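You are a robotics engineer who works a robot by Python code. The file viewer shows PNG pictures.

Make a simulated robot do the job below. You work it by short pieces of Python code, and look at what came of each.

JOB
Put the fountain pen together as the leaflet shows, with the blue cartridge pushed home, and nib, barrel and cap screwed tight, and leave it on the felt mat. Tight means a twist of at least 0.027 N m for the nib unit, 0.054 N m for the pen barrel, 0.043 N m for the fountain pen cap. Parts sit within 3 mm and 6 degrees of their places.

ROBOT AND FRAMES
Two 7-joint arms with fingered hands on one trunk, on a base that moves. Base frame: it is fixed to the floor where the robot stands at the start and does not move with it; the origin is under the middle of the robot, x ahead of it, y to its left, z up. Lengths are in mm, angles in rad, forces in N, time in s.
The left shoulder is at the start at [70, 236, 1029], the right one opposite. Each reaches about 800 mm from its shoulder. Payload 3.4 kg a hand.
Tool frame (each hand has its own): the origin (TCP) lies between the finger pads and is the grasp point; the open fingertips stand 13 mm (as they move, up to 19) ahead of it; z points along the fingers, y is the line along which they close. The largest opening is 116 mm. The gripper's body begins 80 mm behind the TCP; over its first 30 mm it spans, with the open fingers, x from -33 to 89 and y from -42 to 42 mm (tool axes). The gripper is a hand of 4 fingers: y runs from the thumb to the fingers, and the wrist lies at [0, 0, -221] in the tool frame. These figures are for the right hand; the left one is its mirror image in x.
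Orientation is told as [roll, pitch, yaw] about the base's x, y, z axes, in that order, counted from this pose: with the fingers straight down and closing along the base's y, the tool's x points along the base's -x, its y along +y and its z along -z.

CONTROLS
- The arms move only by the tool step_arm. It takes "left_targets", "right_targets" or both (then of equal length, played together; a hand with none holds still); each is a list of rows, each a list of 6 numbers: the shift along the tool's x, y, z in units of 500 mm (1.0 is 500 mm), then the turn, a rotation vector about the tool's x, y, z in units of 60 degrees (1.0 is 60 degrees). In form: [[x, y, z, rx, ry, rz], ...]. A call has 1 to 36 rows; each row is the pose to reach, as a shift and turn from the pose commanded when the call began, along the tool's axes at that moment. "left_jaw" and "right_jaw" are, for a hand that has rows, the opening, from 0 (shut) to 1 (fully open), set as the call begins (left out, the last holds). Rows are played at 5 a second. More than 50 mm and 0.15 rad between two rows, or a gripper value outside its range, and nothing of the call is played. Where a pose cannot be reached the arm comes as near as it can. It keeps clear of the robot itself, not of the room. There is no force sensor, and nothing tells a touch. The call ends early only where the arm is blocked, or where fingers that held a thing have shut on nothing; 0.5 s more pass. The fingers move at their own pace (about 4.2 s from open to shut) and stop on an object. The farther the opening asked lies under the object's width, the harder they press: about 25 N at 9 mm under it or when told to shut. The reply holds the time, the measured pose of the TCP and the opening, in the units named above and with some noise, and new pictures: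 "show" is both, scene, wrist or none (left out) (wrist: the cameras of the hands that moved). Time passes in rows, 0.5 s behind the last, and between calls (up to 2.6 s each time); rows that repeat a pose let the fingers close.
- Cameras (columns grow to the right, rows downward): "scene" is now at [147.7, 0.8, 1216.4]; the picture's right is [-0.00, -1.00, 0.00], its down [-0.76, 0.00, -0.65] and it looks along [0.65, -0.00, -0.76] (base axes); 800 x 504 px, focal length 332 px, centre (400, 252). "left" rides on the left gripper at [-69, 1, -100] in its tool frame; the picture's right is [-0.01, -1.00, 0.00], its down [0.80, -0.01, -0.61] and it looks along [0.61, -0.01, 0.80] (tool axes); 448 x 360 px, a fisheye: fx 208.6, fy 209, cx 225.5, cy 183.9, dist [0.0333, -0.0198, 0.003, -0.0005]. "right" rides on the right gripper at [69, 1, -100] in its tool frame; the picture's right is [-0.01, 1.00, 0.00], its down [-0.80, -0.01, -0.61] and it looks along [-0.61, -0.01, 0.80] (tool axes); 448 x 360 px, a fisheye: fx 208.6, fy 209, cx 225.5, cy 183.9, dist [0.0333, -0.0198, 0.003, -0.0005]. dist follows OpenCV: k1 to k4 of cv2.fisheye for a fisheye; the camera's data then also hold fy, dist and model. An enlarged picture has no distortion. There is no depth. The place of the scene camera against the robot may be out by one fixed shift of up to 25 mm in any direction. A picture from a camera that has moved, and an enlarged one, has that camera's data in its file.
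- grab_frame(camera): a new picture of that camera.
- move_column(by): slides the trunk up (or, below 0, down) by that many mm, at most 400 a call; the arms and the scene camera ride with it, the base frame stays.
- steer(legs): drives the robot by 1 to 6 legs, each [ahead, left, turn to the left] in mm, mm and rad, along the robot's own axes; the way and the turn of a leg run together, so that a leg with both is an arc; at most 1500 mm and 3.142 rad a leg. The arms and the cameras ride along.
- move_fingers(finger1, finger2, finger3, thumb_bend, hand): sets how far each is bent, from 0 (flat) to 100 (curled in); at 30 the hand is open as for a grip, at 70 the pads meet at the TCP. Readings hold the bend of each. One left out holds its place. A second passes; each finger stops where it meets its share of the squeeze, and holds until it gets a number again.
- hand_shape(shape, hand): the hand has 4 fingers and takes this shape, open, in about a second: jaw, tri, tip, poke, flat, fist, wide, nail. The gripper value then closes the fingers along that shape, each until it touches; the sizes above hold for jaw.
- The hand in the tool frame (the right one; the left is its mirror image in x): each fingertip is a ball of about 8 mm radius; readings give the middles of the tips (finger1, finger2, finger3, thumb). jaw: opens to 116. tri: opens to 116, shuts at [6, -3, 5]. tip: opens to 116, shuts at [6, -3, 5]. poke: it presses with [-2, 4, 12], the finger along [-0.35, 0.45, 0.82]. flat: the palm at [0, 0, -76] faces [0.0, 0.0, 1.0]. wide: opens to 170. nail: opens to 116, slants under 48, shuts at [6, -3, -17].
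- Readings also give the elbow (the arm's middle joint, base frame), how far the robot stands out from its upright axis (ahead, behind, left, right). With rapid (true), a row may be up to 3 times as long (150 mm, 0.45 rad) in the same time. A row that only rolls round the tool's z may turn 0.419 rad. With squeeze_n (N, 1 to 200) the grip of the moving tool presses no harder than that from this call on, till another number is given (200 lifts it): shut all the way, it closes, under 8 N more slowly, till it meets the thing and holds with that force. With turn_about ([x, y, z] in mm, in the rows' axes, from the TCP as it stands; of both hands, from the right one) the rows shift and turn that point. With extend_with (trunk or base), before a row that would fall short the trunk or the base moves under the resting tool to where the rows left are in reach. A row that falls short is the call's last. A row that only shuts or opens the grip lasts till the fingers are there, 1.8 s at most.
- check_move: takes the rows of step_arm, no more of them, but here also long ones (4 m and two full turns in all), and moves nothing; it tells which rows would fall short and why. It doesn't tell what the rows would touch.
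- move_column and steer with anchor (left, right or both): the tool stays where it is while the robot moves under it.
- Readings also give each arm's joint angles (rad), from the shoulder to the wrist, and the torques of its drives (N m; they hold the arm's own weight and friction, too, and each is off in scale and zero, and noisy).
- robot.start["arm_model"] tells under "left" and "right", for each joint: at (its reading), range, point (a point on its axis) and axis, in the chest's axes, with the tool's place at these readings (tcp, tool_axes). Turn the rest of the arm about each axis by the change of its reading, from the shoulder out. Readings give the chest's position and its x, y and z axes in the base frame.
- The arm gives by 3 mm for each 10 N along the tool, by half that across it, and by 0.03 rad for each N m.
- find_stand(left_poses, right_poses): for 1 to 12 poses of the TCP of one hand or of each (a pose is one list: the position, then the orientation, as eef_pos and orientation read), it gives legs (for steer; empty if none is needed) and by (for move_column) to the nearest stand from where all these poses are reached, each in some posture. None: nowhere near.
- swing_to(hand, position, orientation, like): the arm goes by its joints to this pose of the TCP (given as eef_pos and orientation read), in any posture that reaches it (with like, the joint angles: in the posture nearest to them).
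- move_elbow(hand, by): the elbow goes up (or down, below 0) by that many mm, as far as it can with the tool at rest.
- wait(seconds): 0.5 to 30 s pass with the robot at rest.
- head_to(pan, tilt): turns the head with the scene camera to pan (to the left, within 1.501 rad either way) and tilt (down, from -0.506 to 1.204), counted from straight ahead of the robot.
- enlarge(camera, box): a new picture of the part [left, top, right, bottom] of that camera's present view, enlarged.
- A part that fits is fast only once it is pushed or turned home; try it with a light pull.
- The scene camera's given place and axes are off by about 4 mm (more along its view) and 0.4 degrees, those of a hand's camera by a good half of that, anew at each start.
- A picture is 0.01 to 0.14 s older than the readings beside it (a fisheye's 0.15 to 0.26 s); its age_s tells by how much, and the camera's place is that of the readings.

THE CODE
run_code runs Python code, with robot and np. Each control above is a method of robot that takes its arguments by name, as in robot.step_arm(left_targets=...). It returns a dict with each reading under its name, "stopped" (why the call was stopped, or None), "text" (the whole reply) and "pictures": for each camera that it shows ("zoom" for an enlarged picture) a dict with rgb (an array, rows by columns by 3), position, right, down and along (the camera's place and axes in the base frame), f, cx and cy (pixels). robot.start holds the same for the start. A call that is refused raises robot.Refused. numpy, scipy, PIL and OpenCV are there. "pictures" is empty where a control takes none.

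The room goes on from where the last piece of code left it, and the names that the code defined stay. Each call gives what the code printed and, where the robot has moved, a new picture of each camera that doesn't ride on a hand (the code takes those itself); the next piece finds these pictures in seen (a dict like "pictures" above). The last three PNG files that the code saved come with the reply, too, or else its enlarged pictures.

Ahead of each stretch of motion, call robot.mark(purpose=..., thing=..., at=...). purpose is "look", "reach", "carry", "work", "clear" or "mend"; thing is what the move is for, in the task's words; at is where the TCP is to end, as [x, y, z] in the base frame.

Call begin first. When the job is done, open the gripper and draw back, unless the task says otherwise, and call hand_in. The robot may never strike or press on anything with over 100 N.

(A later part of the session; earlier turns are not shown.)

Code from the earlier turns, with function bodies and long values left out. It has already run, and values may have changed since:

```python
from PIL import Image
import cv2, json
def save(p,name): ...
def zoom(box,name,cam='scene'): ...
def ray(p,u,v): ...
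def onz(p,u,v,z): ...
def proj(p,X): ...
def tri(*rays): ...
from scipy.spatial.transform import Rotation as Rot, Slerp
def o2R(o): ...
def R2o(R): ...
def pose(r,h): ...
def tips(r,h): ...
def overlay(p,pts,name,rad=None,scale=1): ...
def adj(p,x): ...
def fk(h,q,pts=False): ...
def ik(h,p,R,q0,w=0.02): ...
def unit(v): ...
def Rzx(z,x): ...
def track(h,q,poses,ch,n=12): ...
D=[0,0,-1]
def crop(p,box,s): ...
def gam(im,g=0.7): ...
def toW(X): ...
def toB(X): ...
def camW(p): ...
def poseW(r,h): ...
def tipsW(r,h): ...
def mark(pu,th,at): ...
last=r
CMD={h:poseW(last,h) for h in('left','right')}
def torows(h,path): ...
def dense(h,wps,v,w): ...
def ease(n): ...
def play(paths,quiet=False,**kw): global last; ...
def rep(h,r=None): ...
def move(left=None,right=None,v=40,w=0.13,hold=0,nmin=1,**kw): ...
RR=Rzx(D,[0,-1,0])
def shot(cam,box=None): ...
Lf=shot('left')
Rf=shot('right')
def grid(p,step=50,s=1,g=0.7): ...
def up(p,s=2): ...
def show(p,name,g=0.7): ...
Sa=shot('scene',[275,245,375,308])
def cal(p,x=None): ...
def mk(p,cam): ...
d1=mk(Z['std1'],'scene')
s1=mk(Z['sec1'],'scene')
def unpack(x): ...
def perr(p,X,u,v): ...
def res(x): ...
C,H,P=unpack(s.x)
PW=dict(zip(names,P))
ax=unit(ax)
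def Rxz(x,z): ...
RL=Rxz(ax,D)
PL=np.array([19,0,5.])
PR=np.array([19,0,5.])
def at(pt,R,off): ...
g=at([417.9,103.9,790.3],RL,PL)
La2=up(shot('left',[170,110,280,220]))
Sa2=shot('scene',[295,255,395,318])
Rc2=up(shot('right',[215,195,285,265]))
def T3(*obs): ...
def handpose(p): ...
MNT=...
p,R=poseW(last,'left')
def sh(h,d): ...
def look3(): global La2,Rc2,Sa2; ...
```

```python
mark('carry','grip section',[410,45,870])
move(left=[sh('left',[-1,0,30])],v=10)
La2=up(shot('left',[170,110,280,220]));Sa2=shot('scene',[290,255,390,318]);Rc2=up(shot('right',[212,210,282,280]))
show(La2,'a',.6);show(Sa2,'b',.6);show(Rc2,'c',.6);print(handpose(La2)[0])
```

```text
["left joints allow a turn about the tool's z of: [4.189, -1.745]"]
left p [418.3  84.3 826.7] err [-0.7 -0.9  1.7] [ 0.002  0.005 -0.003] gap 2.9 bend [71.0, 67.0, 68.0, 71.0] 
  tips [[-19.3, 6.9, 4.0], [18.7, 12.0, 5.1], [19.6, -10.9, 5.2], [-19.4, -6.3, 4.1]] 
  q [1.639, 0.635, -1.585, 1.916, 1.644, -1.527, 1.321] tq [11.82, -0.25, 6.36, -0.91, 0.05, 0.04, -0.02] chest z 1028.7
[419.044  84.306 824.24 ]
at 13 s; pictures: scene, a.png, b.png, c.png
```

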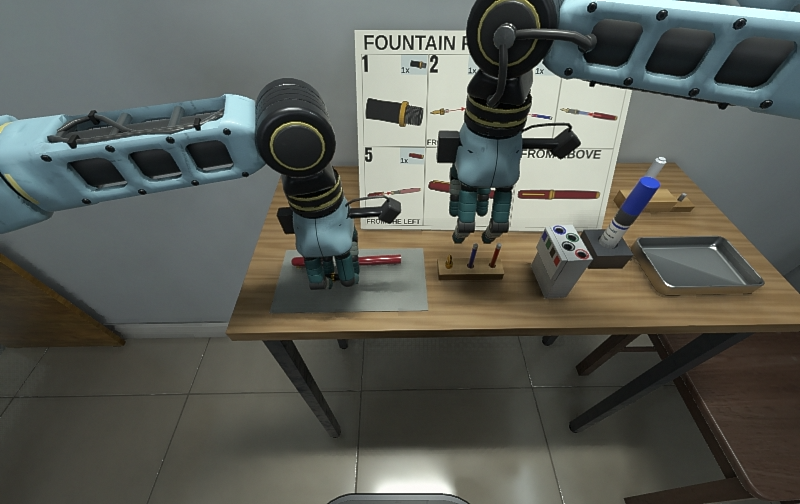

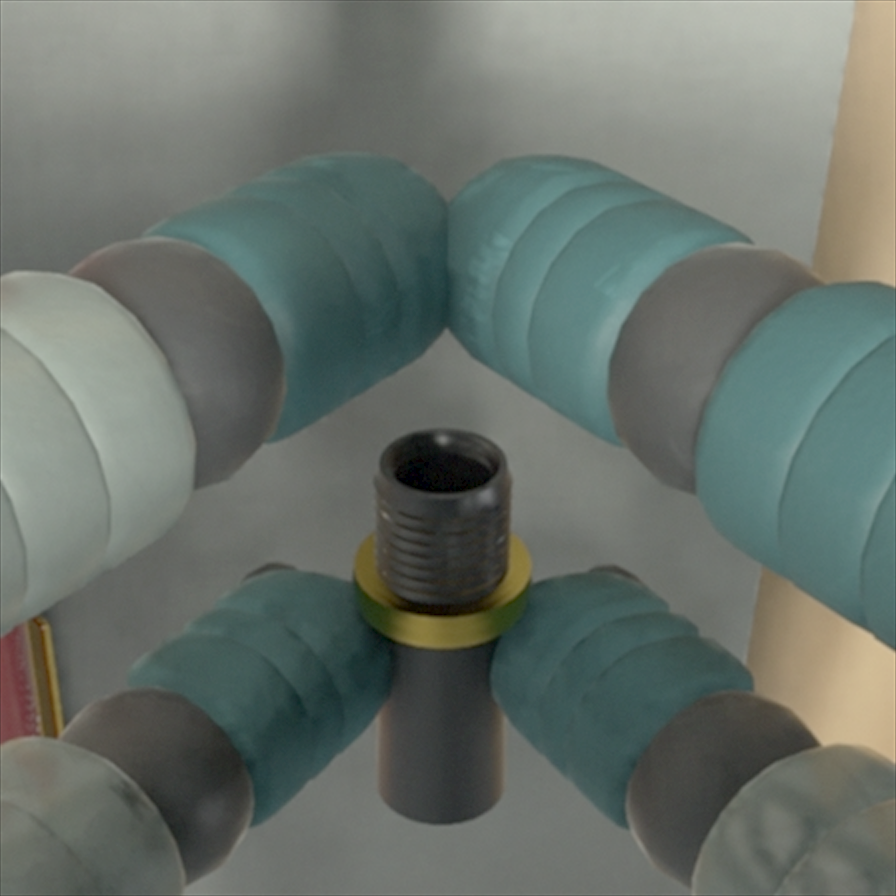

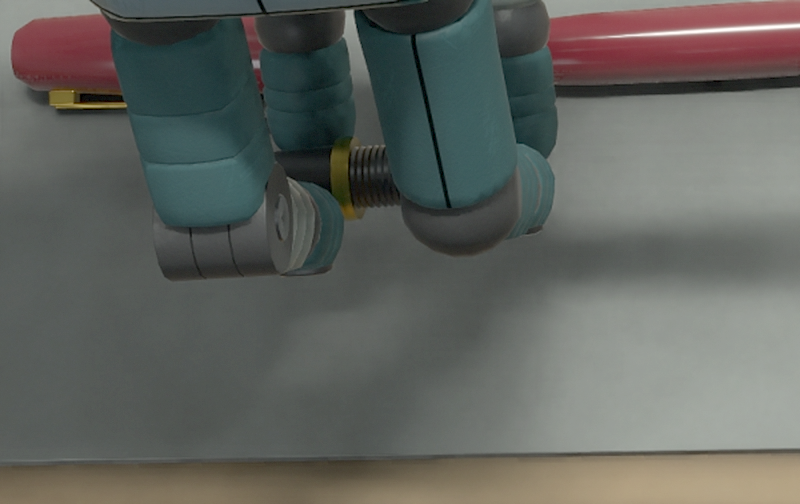

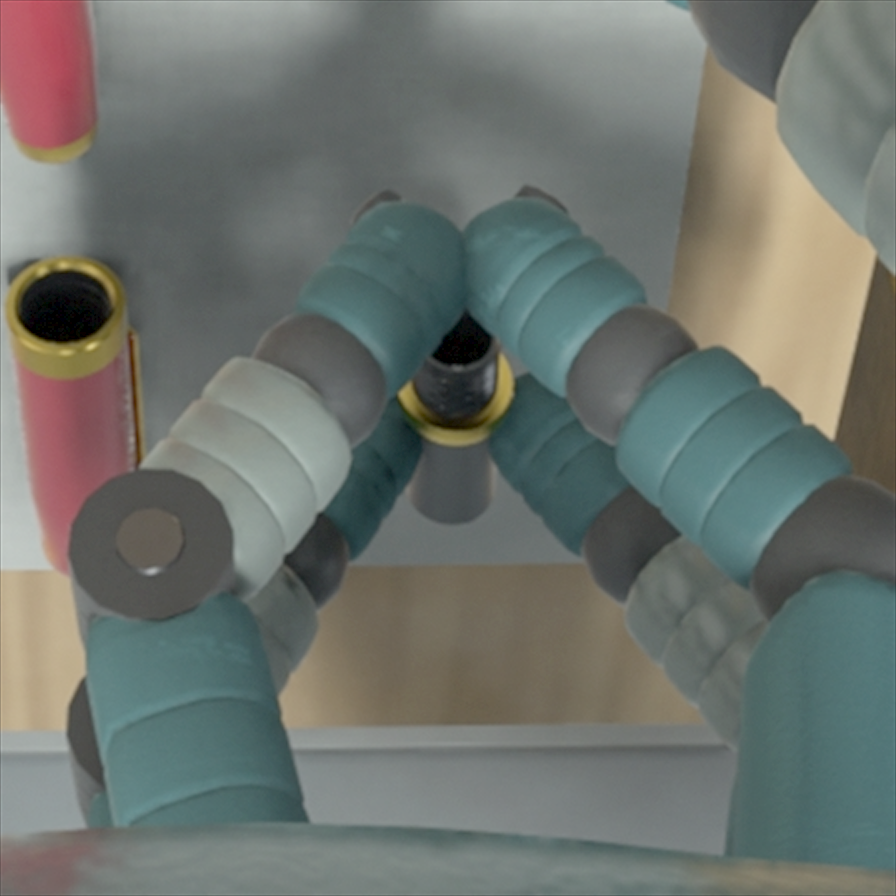

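```python
Lref=La2
WP=np.array([410,40,880.]);AX=unit([0,1,-1])
RLn=Rzx([0,-1,-1],-AX);RLm=Rzx([0,-.5,-1],[1,0,0])
gn=at([456.5,-76,806],RR,PR)
mark('reach','nib unit',gn[0])
move(left=[at([414,75,868],RLm,PL),at(WP,RLn,PL)],right=[(gn[0]+[0,0,45],RR),gn],right_jaw=0.2,v=20,w=0.14)
def zat(cam,X,half,s=None):
    fr=shot(cam);u,v=proj(cal(fr),X)
    if cam=='scene': return shot(cam,[max(0,u-half),max(0,v-half*.63),min(800,u+half),min(504,v+half*.63)])
    return up(shot(cam,[max(0,u-half),max(0,v-half),min(448,u+half),min(360,v+half)]))
Rn=up(shot('right',[170,100,280,210]));Sn=zat('scene',PW['collar'],45);Ln=zat('left',PW['collar'],35)
show(Rn,'a',.6);show(Sn,'b',.6);show(Ln,'c',.6);print(handpose(Rn)[0],handpose(Ln)[0],CMD['left'][0])
```

```text
["left joints allow a turn about the tool's z of: [0.698, -5.76]", "right joints allow a turn about the tool's z of: [2.094, -4.189]"]
left p [409.6  57.7 870.2] err [-0.4  0.8  0.1] [0.001 0.    0.003] gap 2.9 bend [71.0, 67.0, 68.0, 71.0] 
  tips [[-19.3, 6.9, 4.0], [18.7, 12.0, 5.1], [19.6, -10.9, 5.2], [-19.4, -6.3, 4.1]] 
  q [1.29, 1.016, -1.253, 2.079, 1.911, -1.04, -2.199] tq [9.21, 1.86, 6.11, 0.64, 0.21, 0.65, 0.01] chest z 1027.1
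right p [454.2 -56.8 810.9] err [-2.3  0.2 -0.1] [-0.    -0.003 -0.001] gap 23.3 bend [62.0, 62.0, 62.0, 62.0] 
  tips [[19.1, 19.8, 4.4], [-18.8, 20.4, 4.8], [-18.9, -20.1, 4.8], [19.0, -19.7, 5.1]] 
  q [1.787, 0.454, -1.806, 1.698, -1.398, 1.408, 1.211] tq [11.14, 0.46, 6.41, -0.32, -0.03, -0.01, 0.02] chest z 1027.1
[456.24  -55.244 810.91 ] [412.841  56.805 868.575] [410.     56.971 870.101]
at 19 s; pictures: scene, a.png, b.png, c.png
```

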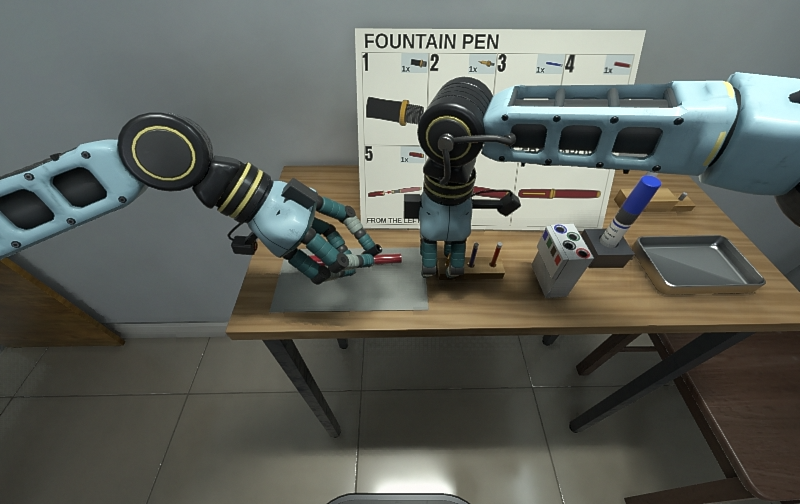

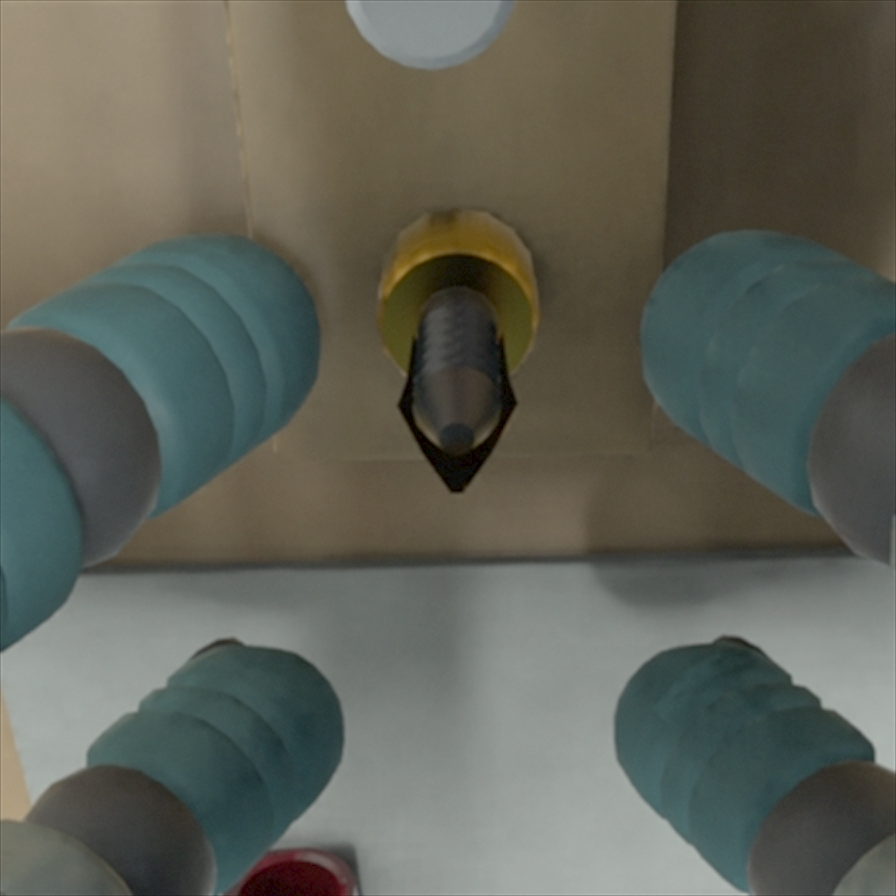

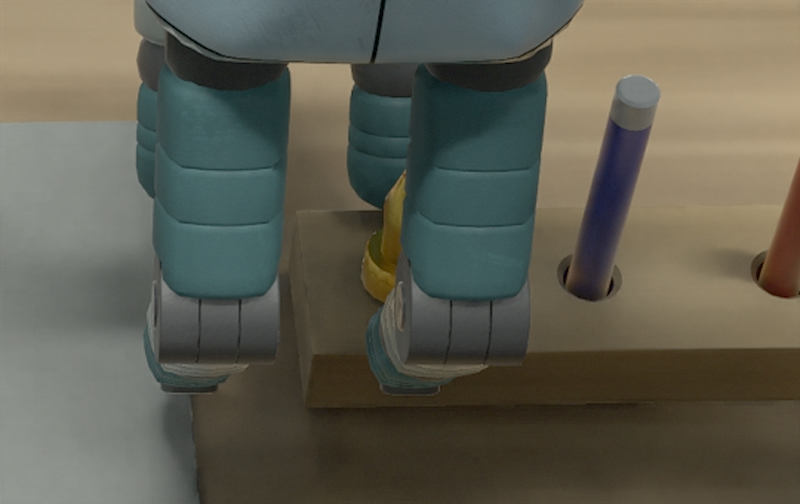

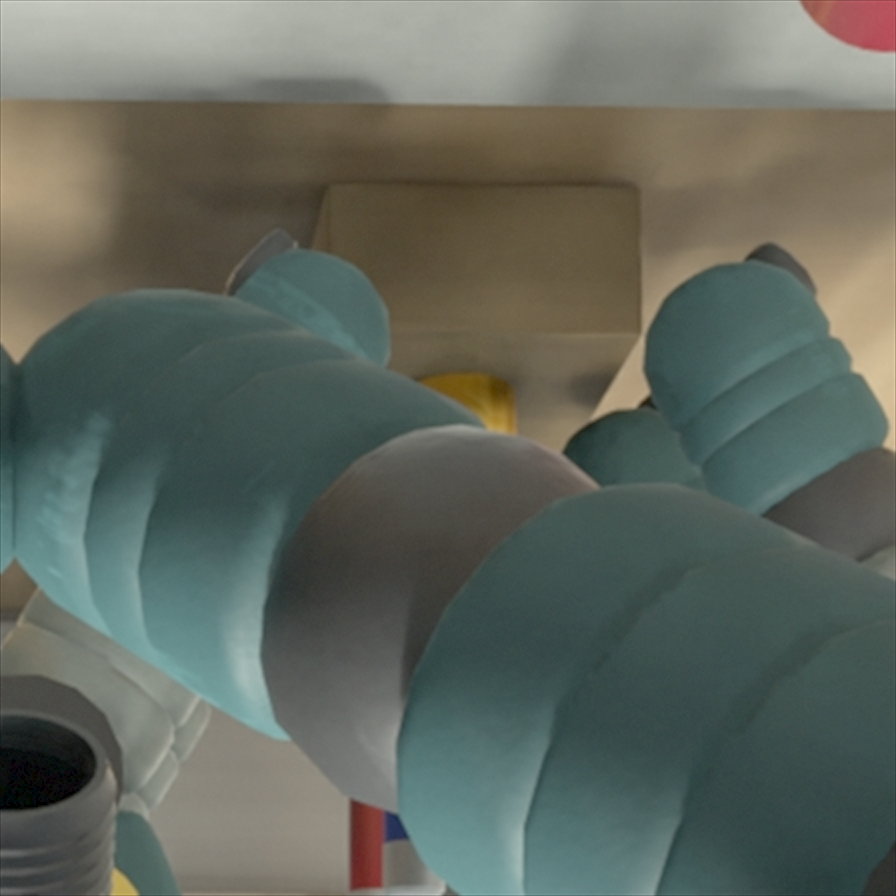

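```python
print(T3((Rn,210,345),(Sn,388,168)),T3((Rn,751,340),(Sn,409,342),(Ln,627,472)))
print(T3((Rn,458,492),(d1,257,165)),T3((Rn,458,325),(d1,247.5,261)),T3((Rn,649,452),(Sn,313,355),(Ln,640,333)),T3((Rn,275,459),(Sn,298,211)))
print(T3((Rn,252,737),(Sn,176,168),(Ln,318,322)),T3((Rn,706,735),(Sn,185,342),(Ln,721,340)))
print([proj(cal(Sn),PW[k]) for k in('collar','sFL','bluetop','bluehole')])
```

```text
(array([475.242, -74.44 , 805.087]), array([1.46, 1.46])) (array([451.562, -72.46 , 802.043]), array([15.58, 11.97, 25.34]))
(array([457.305, -73.873, 826.185]), array([1.01, 1.01])) (array([457.184, -74.961, 803.479]), array([1.22, 1.22])) (array([454.057, -57.742, 792.254]), array([12.44, 10.32, 20.95])) (array([472.646, -59.412, 795.835]), array([1.18, 1.18]))
(array([461.061, -38.174, 808.003]), array([14.76,  7.72, 21.5 ])) (array([450.946, -34.117, 802.565]), array([14.91, 11.88, 24.76]))
[array([399.639, 252.395]), array([313.154, 352.336]), array([638.239,  90.857]), array([589.147, 276.169])]
at 19 s; pictures: none, as the robot has not moved
```

```python
print(T3((Rn,210,345),(Sn,388,168),(Ln,627,472)),T3((Rn,751,340),(Sn,409,342)))
print(T3((Rn,458,325),(Sn,398,255)),T3((Rn,649,452),(Sn,313,355)),T3((Rn,275,459),(Sn,298,211),(Ln,640,333)))
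print(T3((Rn,252,737),(Sn,176,168),(Ln,721,340)),T3((Rn,706,735),(Sn,185,342),(Ln,318,322)))
print('hands only',T3((Rn,210,345),(Ln,627,472)),T3((Rn,275,459),(Ln,640,333)),T3((Rn,458,284),(Ln,468,394)))
```

```text
(array([476.677, -74.   , 803.255]), array([1.51, 2.01, 1.19])) (array([435.885, -74.416, 805.6  ]), array([1.03, 1.03]))
(array([457.129, -74.749, 802.82 ]), array([1.32, 1.32])) (array([441.168, -59.558, 795.118]), array([1.3, 1.3])) (array([474.166, -58.855, 794.061]), array([1.38, 1.84, 1.45]))
(array([476.221, -36.598, 803.936]), array([1.48, 1.93, 0.87])) (array([437.776, -36.143, 803.342]), array([2.24, 1.94, 2.61]))
hands only (array([477.01 , -72.327, 803.49 ]), array([0.45, 0.45])) (array([474.464, -57.303, 794.313]), array([0.78, 0.78])) (array([459.411, -73.081, 794.81 ]), array([1.51, 1.51]))
at 19 s; pictures: none, as the robot has not moved
```

```python
move(right=[sh('right',[1.6,-0.5,-2.0])],hold=4,right_jaw=0.0,squeeze_n=6)
def lookn():
    global Rn,Sn,Ln
    Rn=up(shot('right',[170,100,280,210]));Sn=zat('scene',CMD['right'][0]+CMD['right'][1]@PR,45);Ln=zat('left',CMD['right'][0]+CMD['right'][1]@PR,35)
    show(Rn,'a',.6);show(Sn,'b',.6);show(Ln,'c',.6);print(handpose(Rn)[0],handpose(Ln)[0])
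lookn()
```

```text
["right joints allow a turn about the tool's z of: [2.094, -4.189]"]
right p [456.6 -56.6 809.3] err [-1.5  0.9  0.3] [-0.    -0.004 -0.001] gap 8.5 bend [65.0, 71.0, 71.0, 66.0] 
  tips [[18.6, 15.0, 4.7], [-19.4, 5.7, 3.7], [-19.3, -6.0, 4.3], [18.3, -14.9, 4.7]] 
  q [1.784, 0.452, -1.808, 1.691, -1.401, 1.407, 1.204] tq [11.36, 0.11, 6.4, -0.5, -0.03, 0.03, 0.04] chest z 1027.1
[457.532 -56.1   808.449] [412.799  56.758 868.543]
at 20 s; pictures: scene, a.png, b.png, c.png
```

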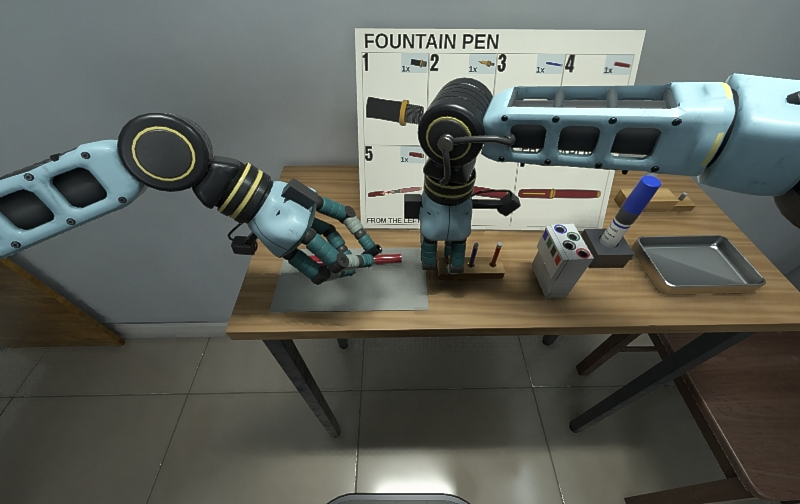

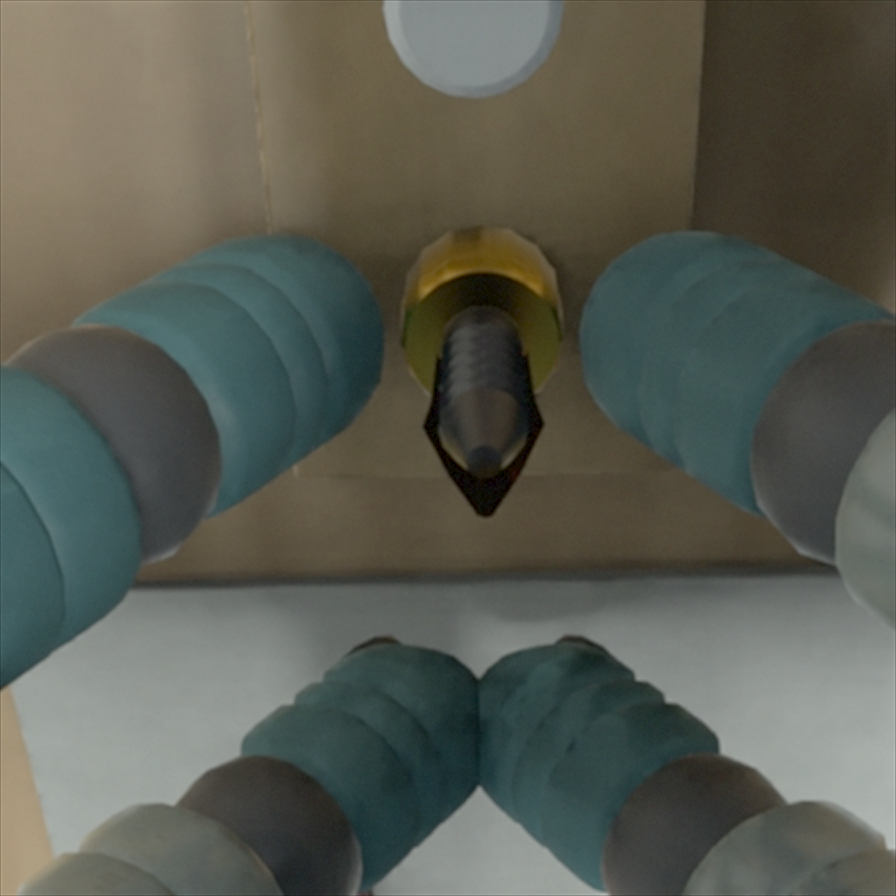

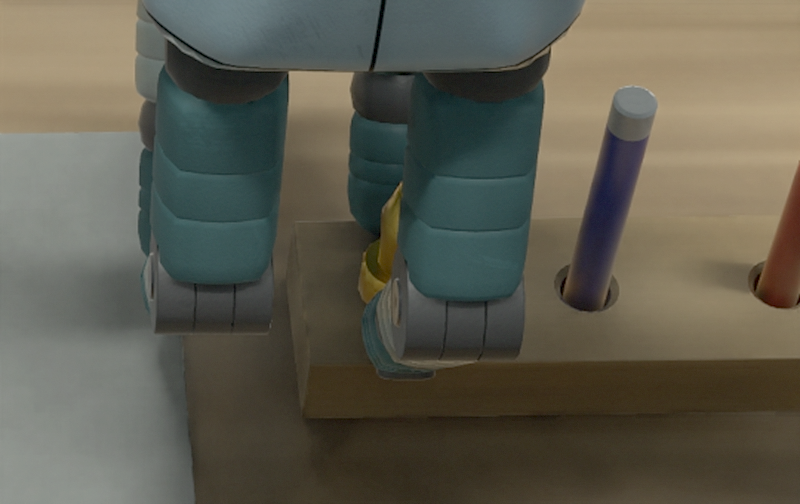

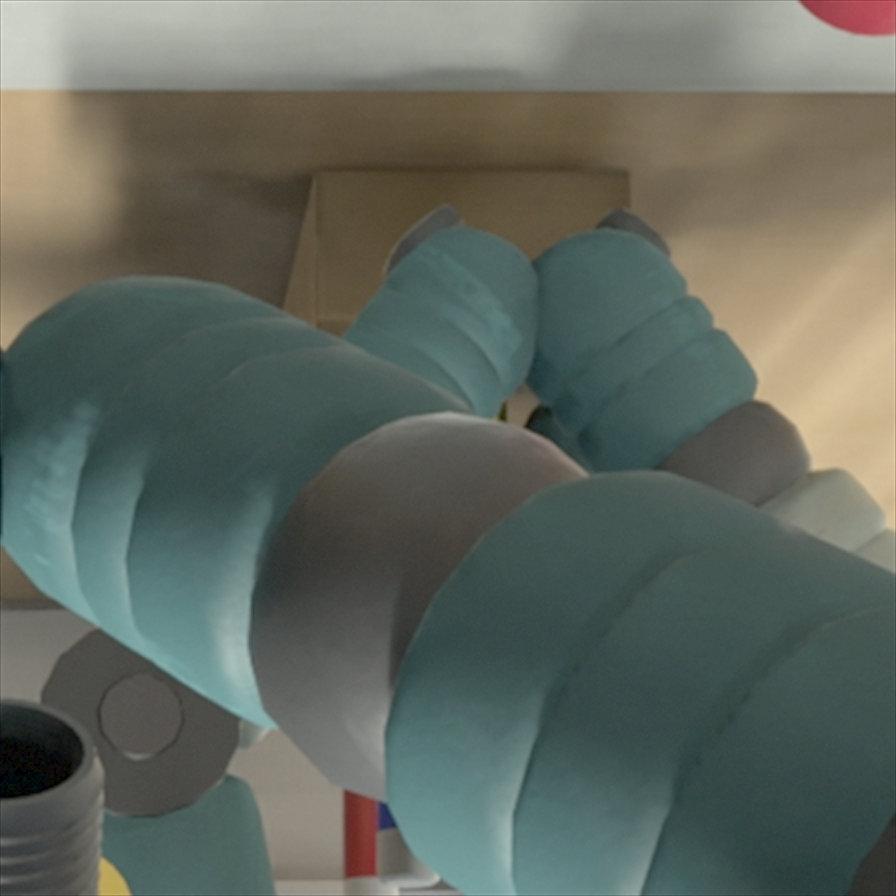

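```python
mark('mend','nib unit',CMD['right'][0]+[0,0,1])
move(right=[sh('right',[0,0,0])],right_jaw=0.17,quiet=True)
move(right=[sh('right',[0,0,1.1])],quiet=True)
move(right=[sh('right',[0,0,0])],hold=1,right_jaw=0.0,squeeze_n=6)
lookn()
```

```text
["right joints allow a turn about the tool's z of: [2.094, -4.189]"]
["right joints allow a turn about the tool's z of: [2.094, -4.189]"]
["right joints allow a turn about the tool's z of: [2.094, -4.189]"]
right p [458.1 -57.3 810.6] err [0.  0.2 0.5] [-0.    -0.004 -0.002] gap 6.1 bend [68.0, 71.0, 71.0, 67.0] 
  tips [[19.1, 11.8, 4.1], [-20.1, 6.4, 3.8], [-19.7, -5.6, 4.7], [19.0, -11.3, 4.0]] 
  q [1.785, 0.452, -1.806, 1.691, -1.4, 1.408, 1.206] tq [11.9, 0.17, 6.29, -0.38, 0.0, 0.03, 0.04] chest z 1027.1
[459.31  -57.785 809.302] [412.805  56.758 868.543]
at 23 s; pictures: scene, a.png, b.png, c.png
```

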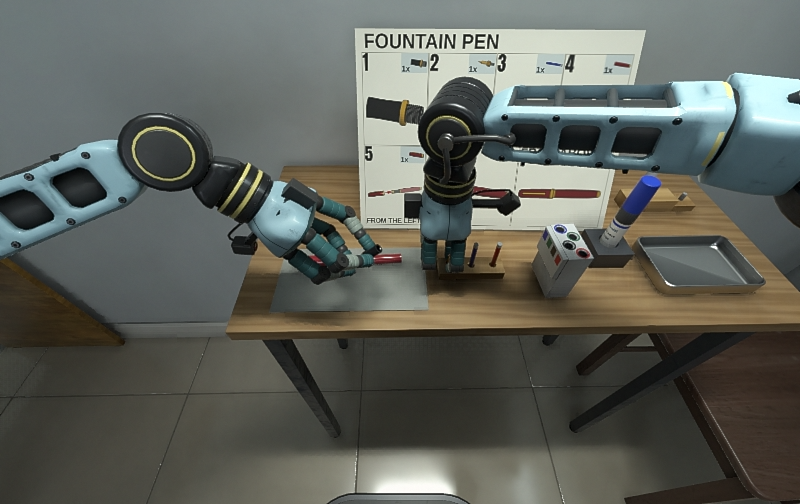

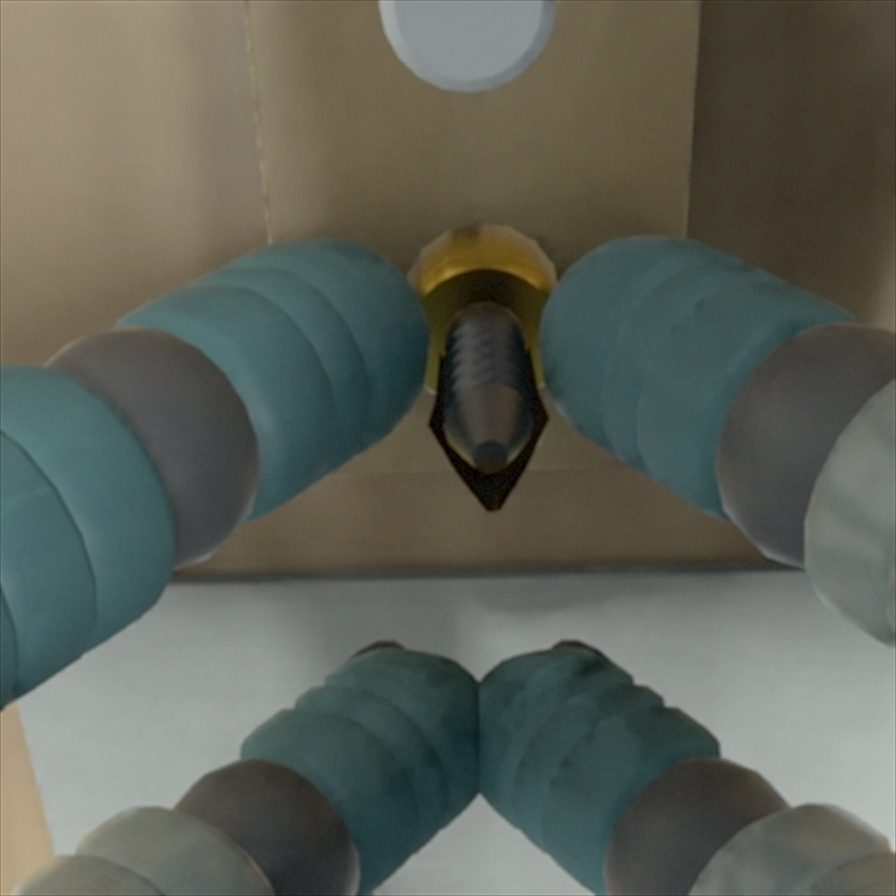

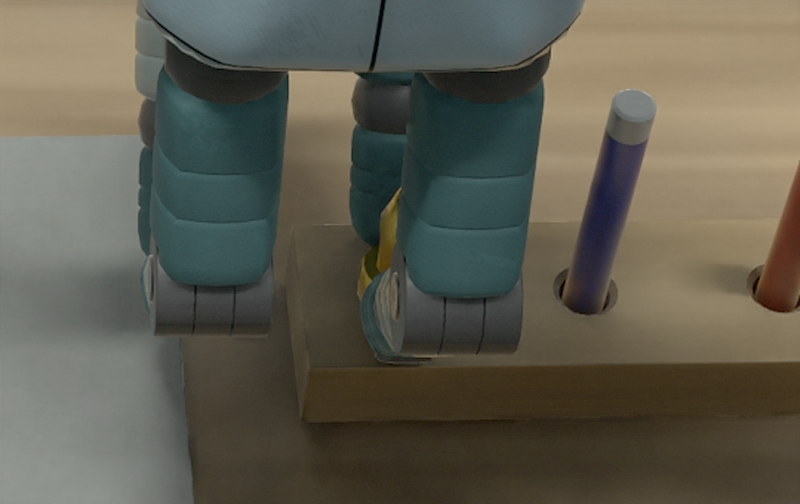

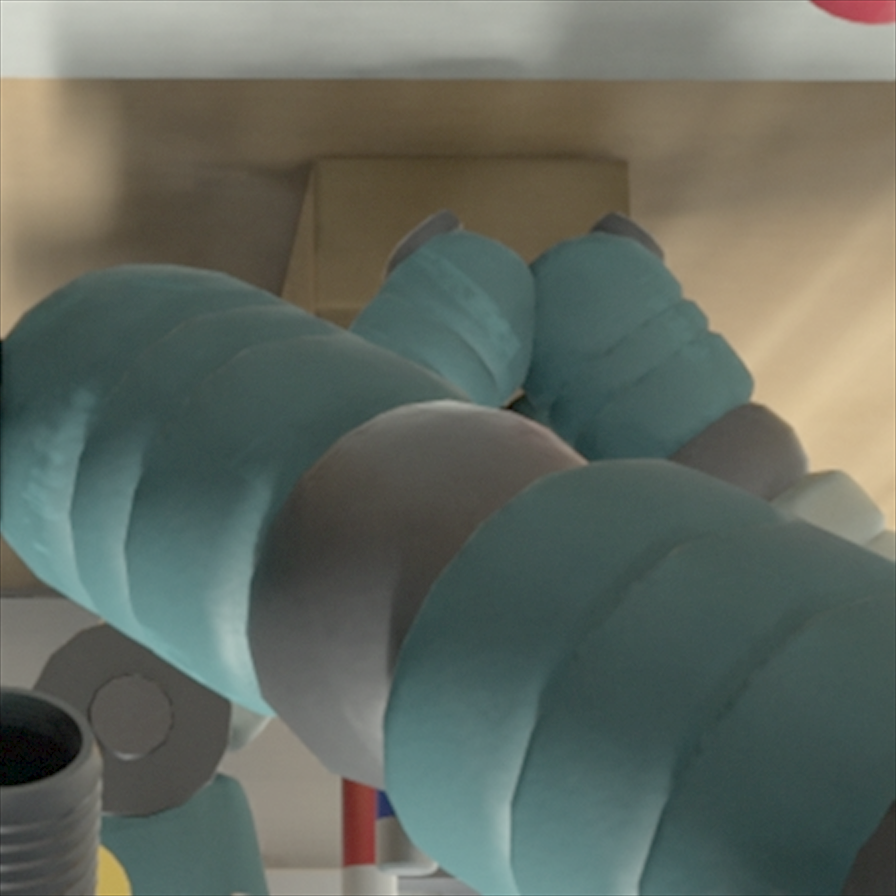

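```python
mark('carry','nib unit',WP-AX*45)
move(right=[sh('right',[0,0,5])],v=2.5)
lookn()
```

```text
["right joints allow a turn about the tool's z of: [2.094, -4.189]"]
right p [456.3 -56.2 814.4] err [-1.8  1.3 -0.7] [-0.    -0.004 -0.002] gap 6.0 bend [68.0, 71.0, 71.0, 67.0] 
  tips [[19.1, 11.8, 4.1], [-20.1, 6.4, 3.8], [-19.7, -5.6, 4.7], [19.0, -11.3, 4.0]] 
  q [1.792, 0.454, -1.799, 1.693, -1.393, 1.417, 1.204] tq [12.07, 0.47, 6.73, -0.12, 0.05, 0.11, 0.01] chest z 1027.1
[457.555 -56.501 815.209] [412.792  56.756 868.548]
at 24 s; pictures: scene, a.png, b.png, c.png
```

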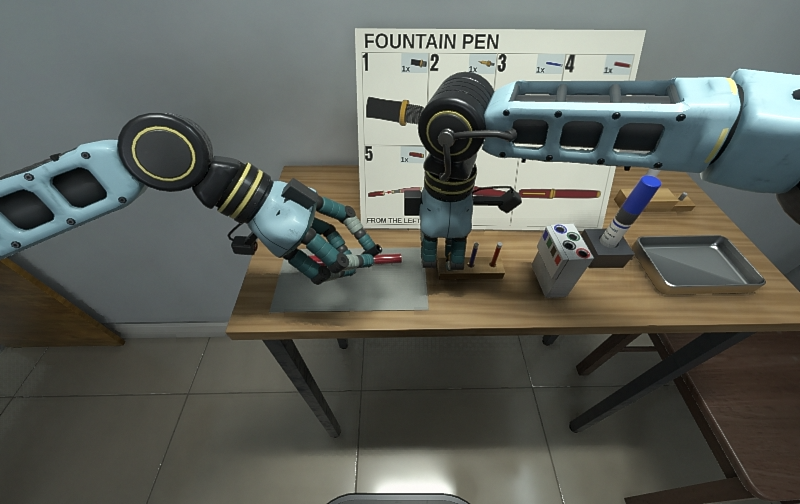

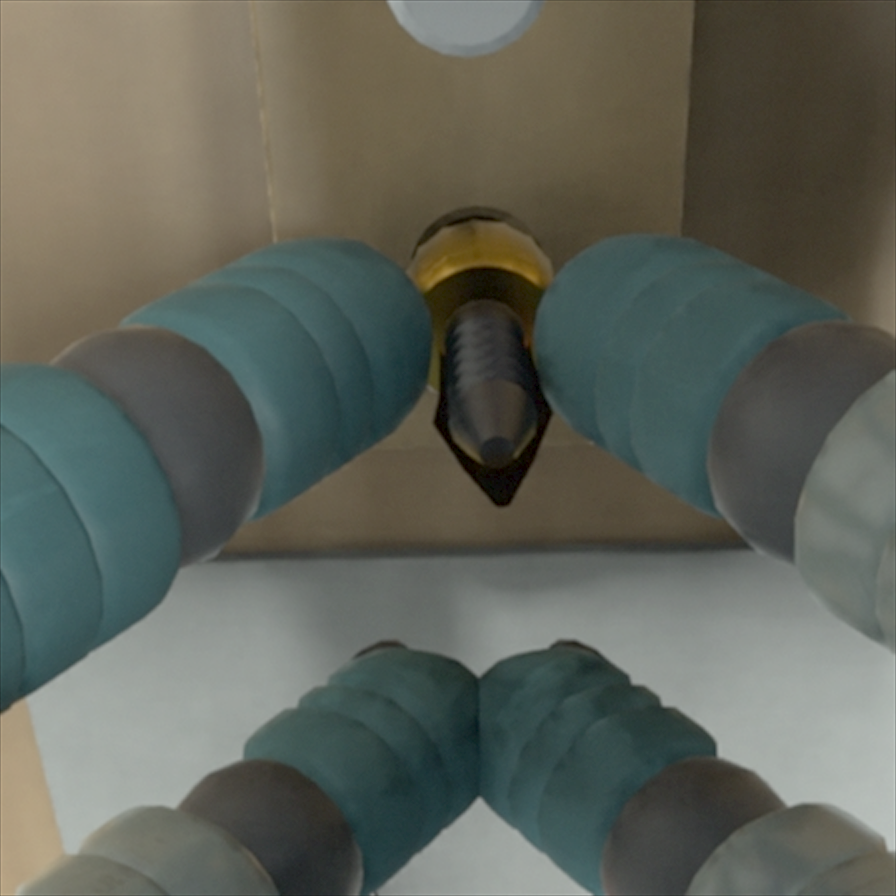

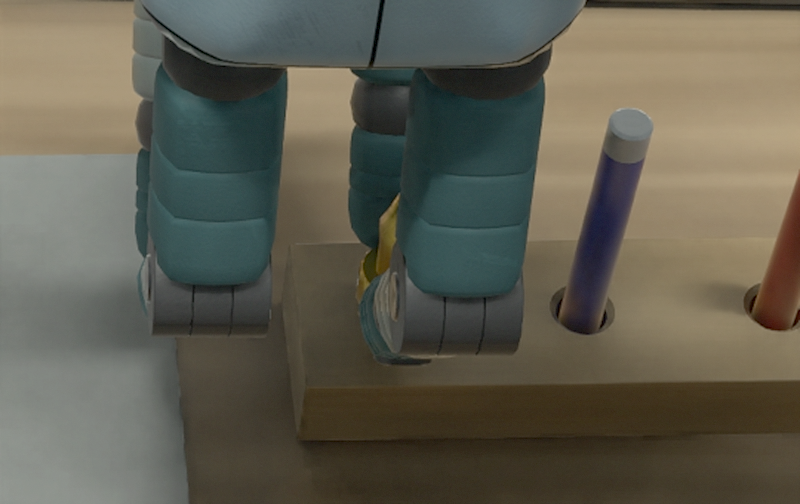

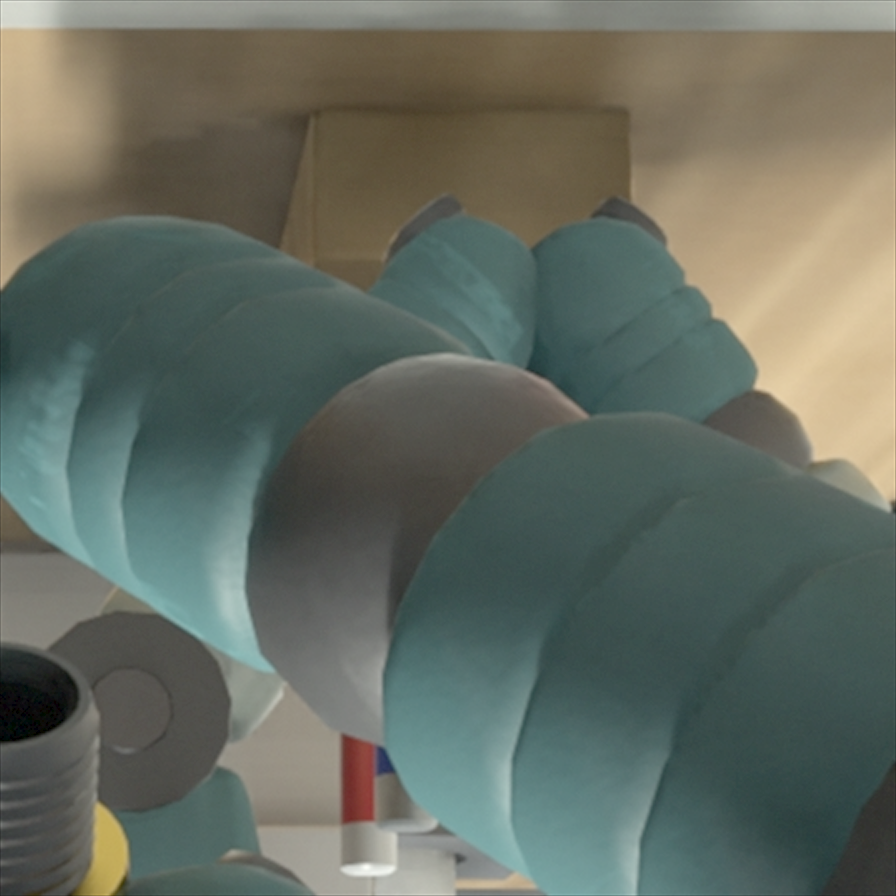

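```python
def roll(R,t): return R@Rot.from_rotvec([0,0,t]).as_matrix()
RW0=Rzx(AX,[0,-1,-1])
p0=CMD['right'][0]+CMD['right'][1]@PR
def tiltR(f): return Rot.from_rotvec([f*np.pi/4,0,0]).as_matrix()@RR
wps=[at(p0+[0,0,14],RR,PR),at(p0+[0,3,55],RR,PR),at([445,-55,885],roll(tiltR(.3),-1.3),PR),at([425,-25,912],roll(tiltR(.7),-2.6),PR),at(WP-AX*46,roll(RW0,-3.85),PR)]
print(robot.check_move(right_targets=torows('right',wps))['text'])
move(right=wps,v=12,w=0.145)
J=WP-AX*22
def lookj(J,hs=40,hl=55,hr=55):
    global Rn,Sn,Ln
    Rn=zat('right',J,hr);Sn=up(zat('scene',J,hs),1.5);Ln=zat('left',J,hl)
    show(Rn,'a',.6);show(Sn,'b',.6);show(Ln,'c',.6)
lookj(J)
```

```text
every row is in reach
right fingertips at the last pose, as now bent (base frame): [[676.0, 124.0, 918.0], [700.0, 106.0, 895.0], [693.0, 99.0, 890.0], [661.0, 111.0, 908.0]]
["right joints allow a turn about the tool's z of: [6.283, -0.175]"]
right p [422.5  -6.4 904. ] err [ 0.1 -0.1 -1.9] [0.002 0.    0.002] gap 5.5 bend [69.0, 71.0, 71.0, 67.0] 
  tips [[19.3, 10.1, 4.6], [-20.1, 6.4, 3.8], [-19.7, -5.6, 4.7], [18.9, -10.1, 3.9]] 
  q [1.389, 0.841, -1.258, 1.991, -1.255, 1.072, -2.78] tq [9.47, 0.56, 6.81, 0.87, 0.3, -0.51, 0.02] chest z 1029.8
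at 31 s; pictures: scene, a.png, b.png, c.png
```

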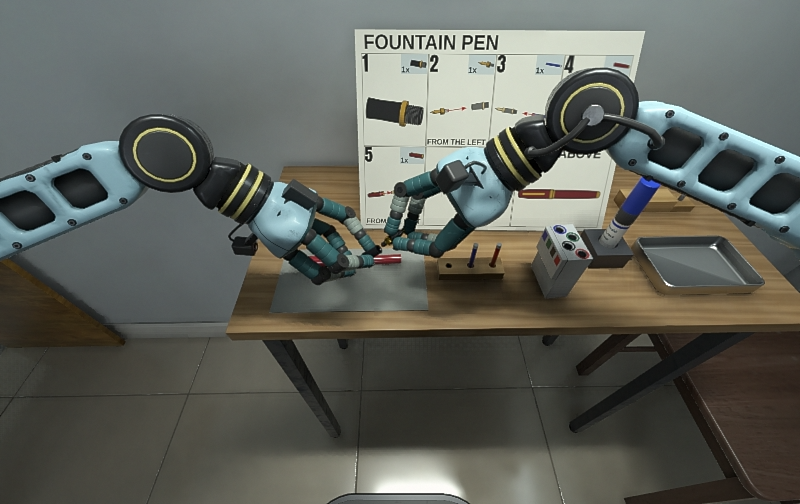

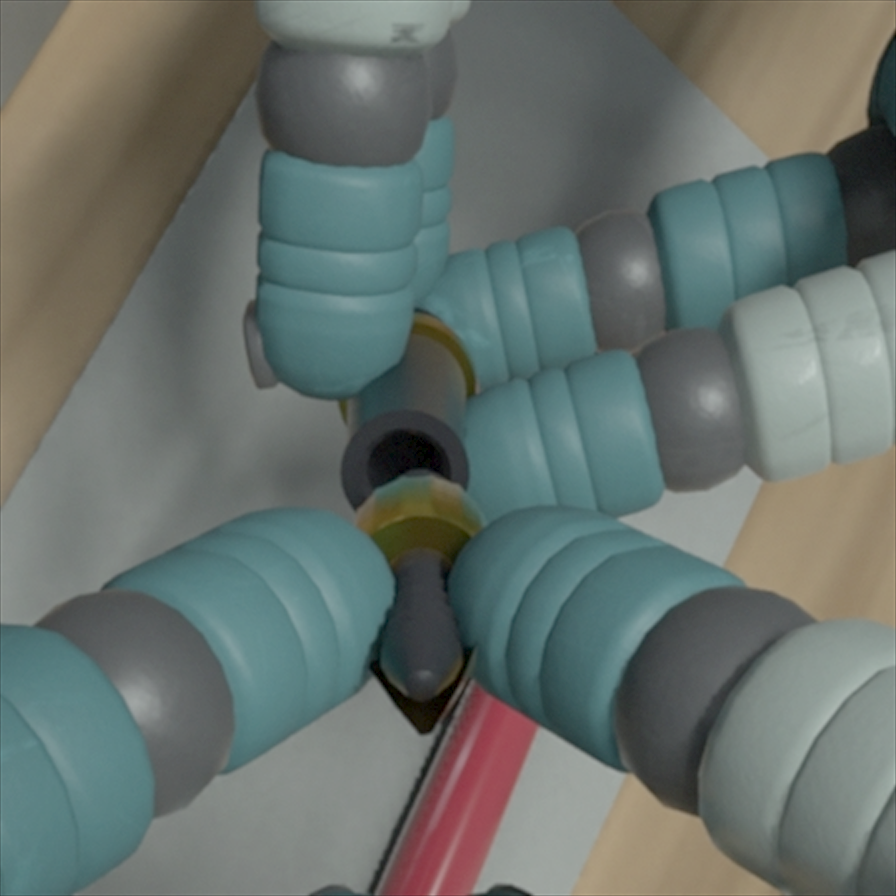

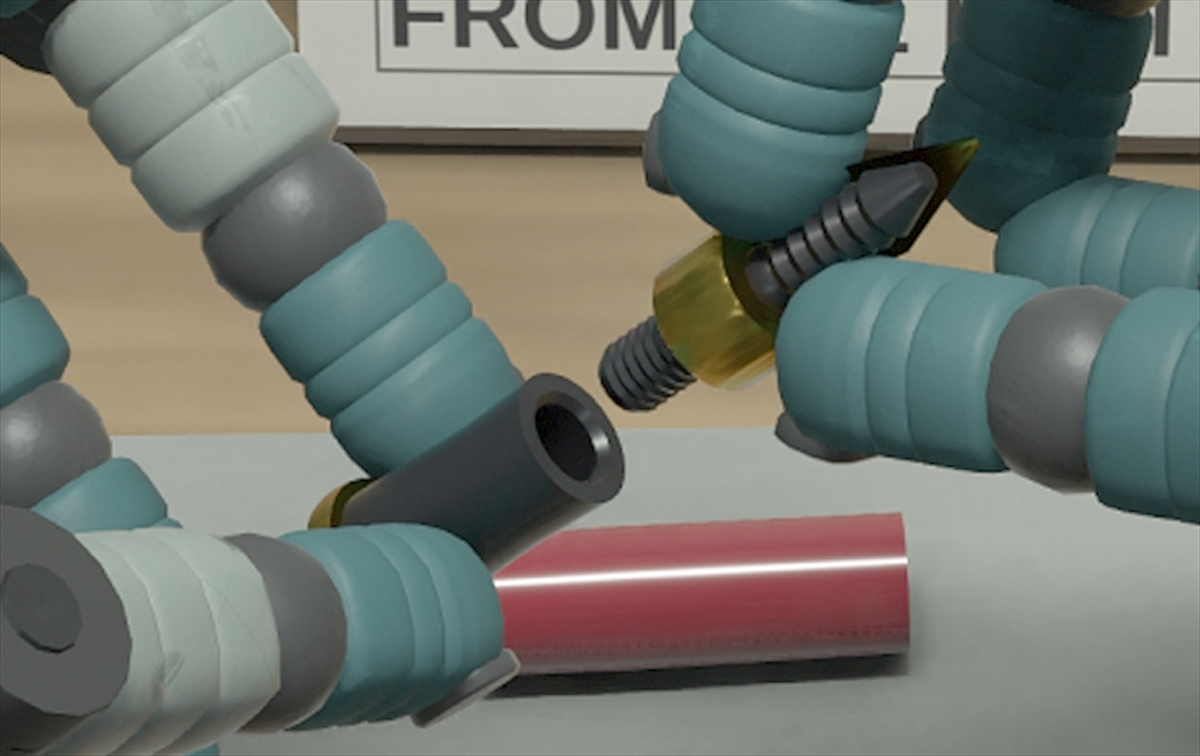

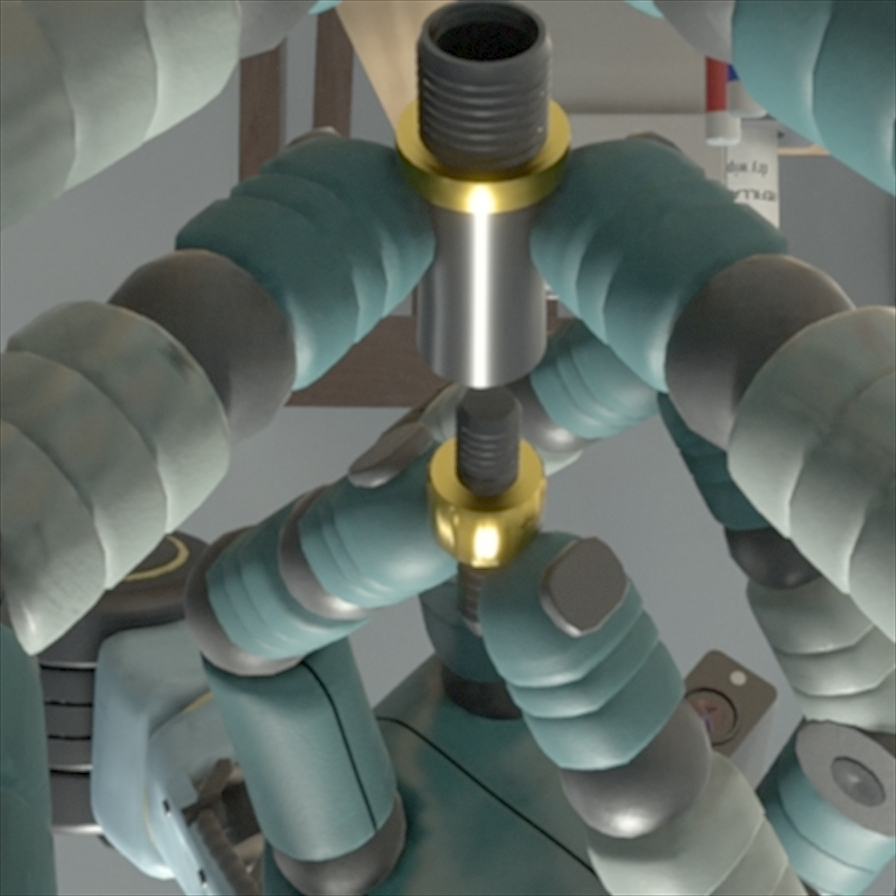

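```python
def align(views,obs):
    """shift calibrated cameras sideways so that they agree on common points; obs: list of per-view uv (or None)"""
    V=[cal(p) for p in views]
    for it in range(3):
        d=[[] for _ in V]
        for ob in obs:
            rs=[(i,ray(V[i],*uv)) for i,uv in enumerate(ob) if uv is not None];X=tri(*[r_ for i,r_ in rs])[0]
            for i,(o,dd) in rs: e=X-o;d[i].append(e-dd*(e@dd))
        for i in range(len(V)):
            if d[i]: V[i]['position']=V[i]['position']+np.mean(d[i],0)
    return V
def TV(V,ob):
    X,e=tri(*[ray(V[i],*uv) for i,uv in enumerate(ob) if uv is not None]);return X,np.round(e,2)
def circ(c,a,r,n=72):
    a=unit(a);u=unit(np.cross(a,[.3,.5,.81]));v=np.cross(a,u);t=np.linspace(0,2*np.pi,n)[:,None];return c+r*(np.cos(t)*u+np.sin(t)*v)
def draw(p,models,name,g=.6):
    im=np.ascontiguousarray(gam(p['rgb'],g))
    for (c,a,prof),col in zip(models,[(0,255,0),(255,0,255),(255,255,0)]):
        for s_,r_ in prof:
            for uv in proj(p,circ(c+unit(a)*s_,a,r_,48)):
                cv2.circle(im,tuple(int(x*16) for x in uv),14,col,-1,cv2.LINE_AA,4)
    Image.fromarray(im).save(name+'.png')
SEC=[(0,6.1),(0,3.7),(22,7.5),(25,7.5),(35,5.2)]
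NIB=[(-8,3.2),(0,6.2),(7,6.2),(30,.3)]
V=align([Rn,Sn,Ln],[[(405,466),(573,438),(481,345)]])
B,e=TV(V,[(405,466),(573,438),(481,345)]);print(B,e)
E=np.c_[[-1,0,0],unit([0,1,1]),-AX]
Q={}
for n,ob in dict(thr=[None,(630,378),(488,410)],cb=[(420,531),(702,330),(487,480)],ct=[(420,578),(767,288),(487,525)],tip=[(426,735),(978,138),None],ring=[(408,375),(370,550),(484,166)]).items():
    X,e=TV(V,ob);Q[n]=X;print(n,(X-B)@E,e)
for p,n in zip(V,'abc'): draw(p,[(B,AX,SEC),(Q['cb'],-AX,NIB)],n)
```

```text
[410.234  27.854 887.912] [0. 0. 0.]
thr [-0.886  0.943  7.961] [0.22 0.22]
cb [-0.588  1.358 17.157] [0.1  0.13 0.16]
ct [-0.872  0.814 24.576] [0.42 0.35 0.22]
tip [-2.67  -0.438 47.133] [0.42 0.42]
ring [  0.216   1.955 -22.989] [0.72 0.48 0.43]
at 31 s; pictures: a.png, b.png, c.png
```

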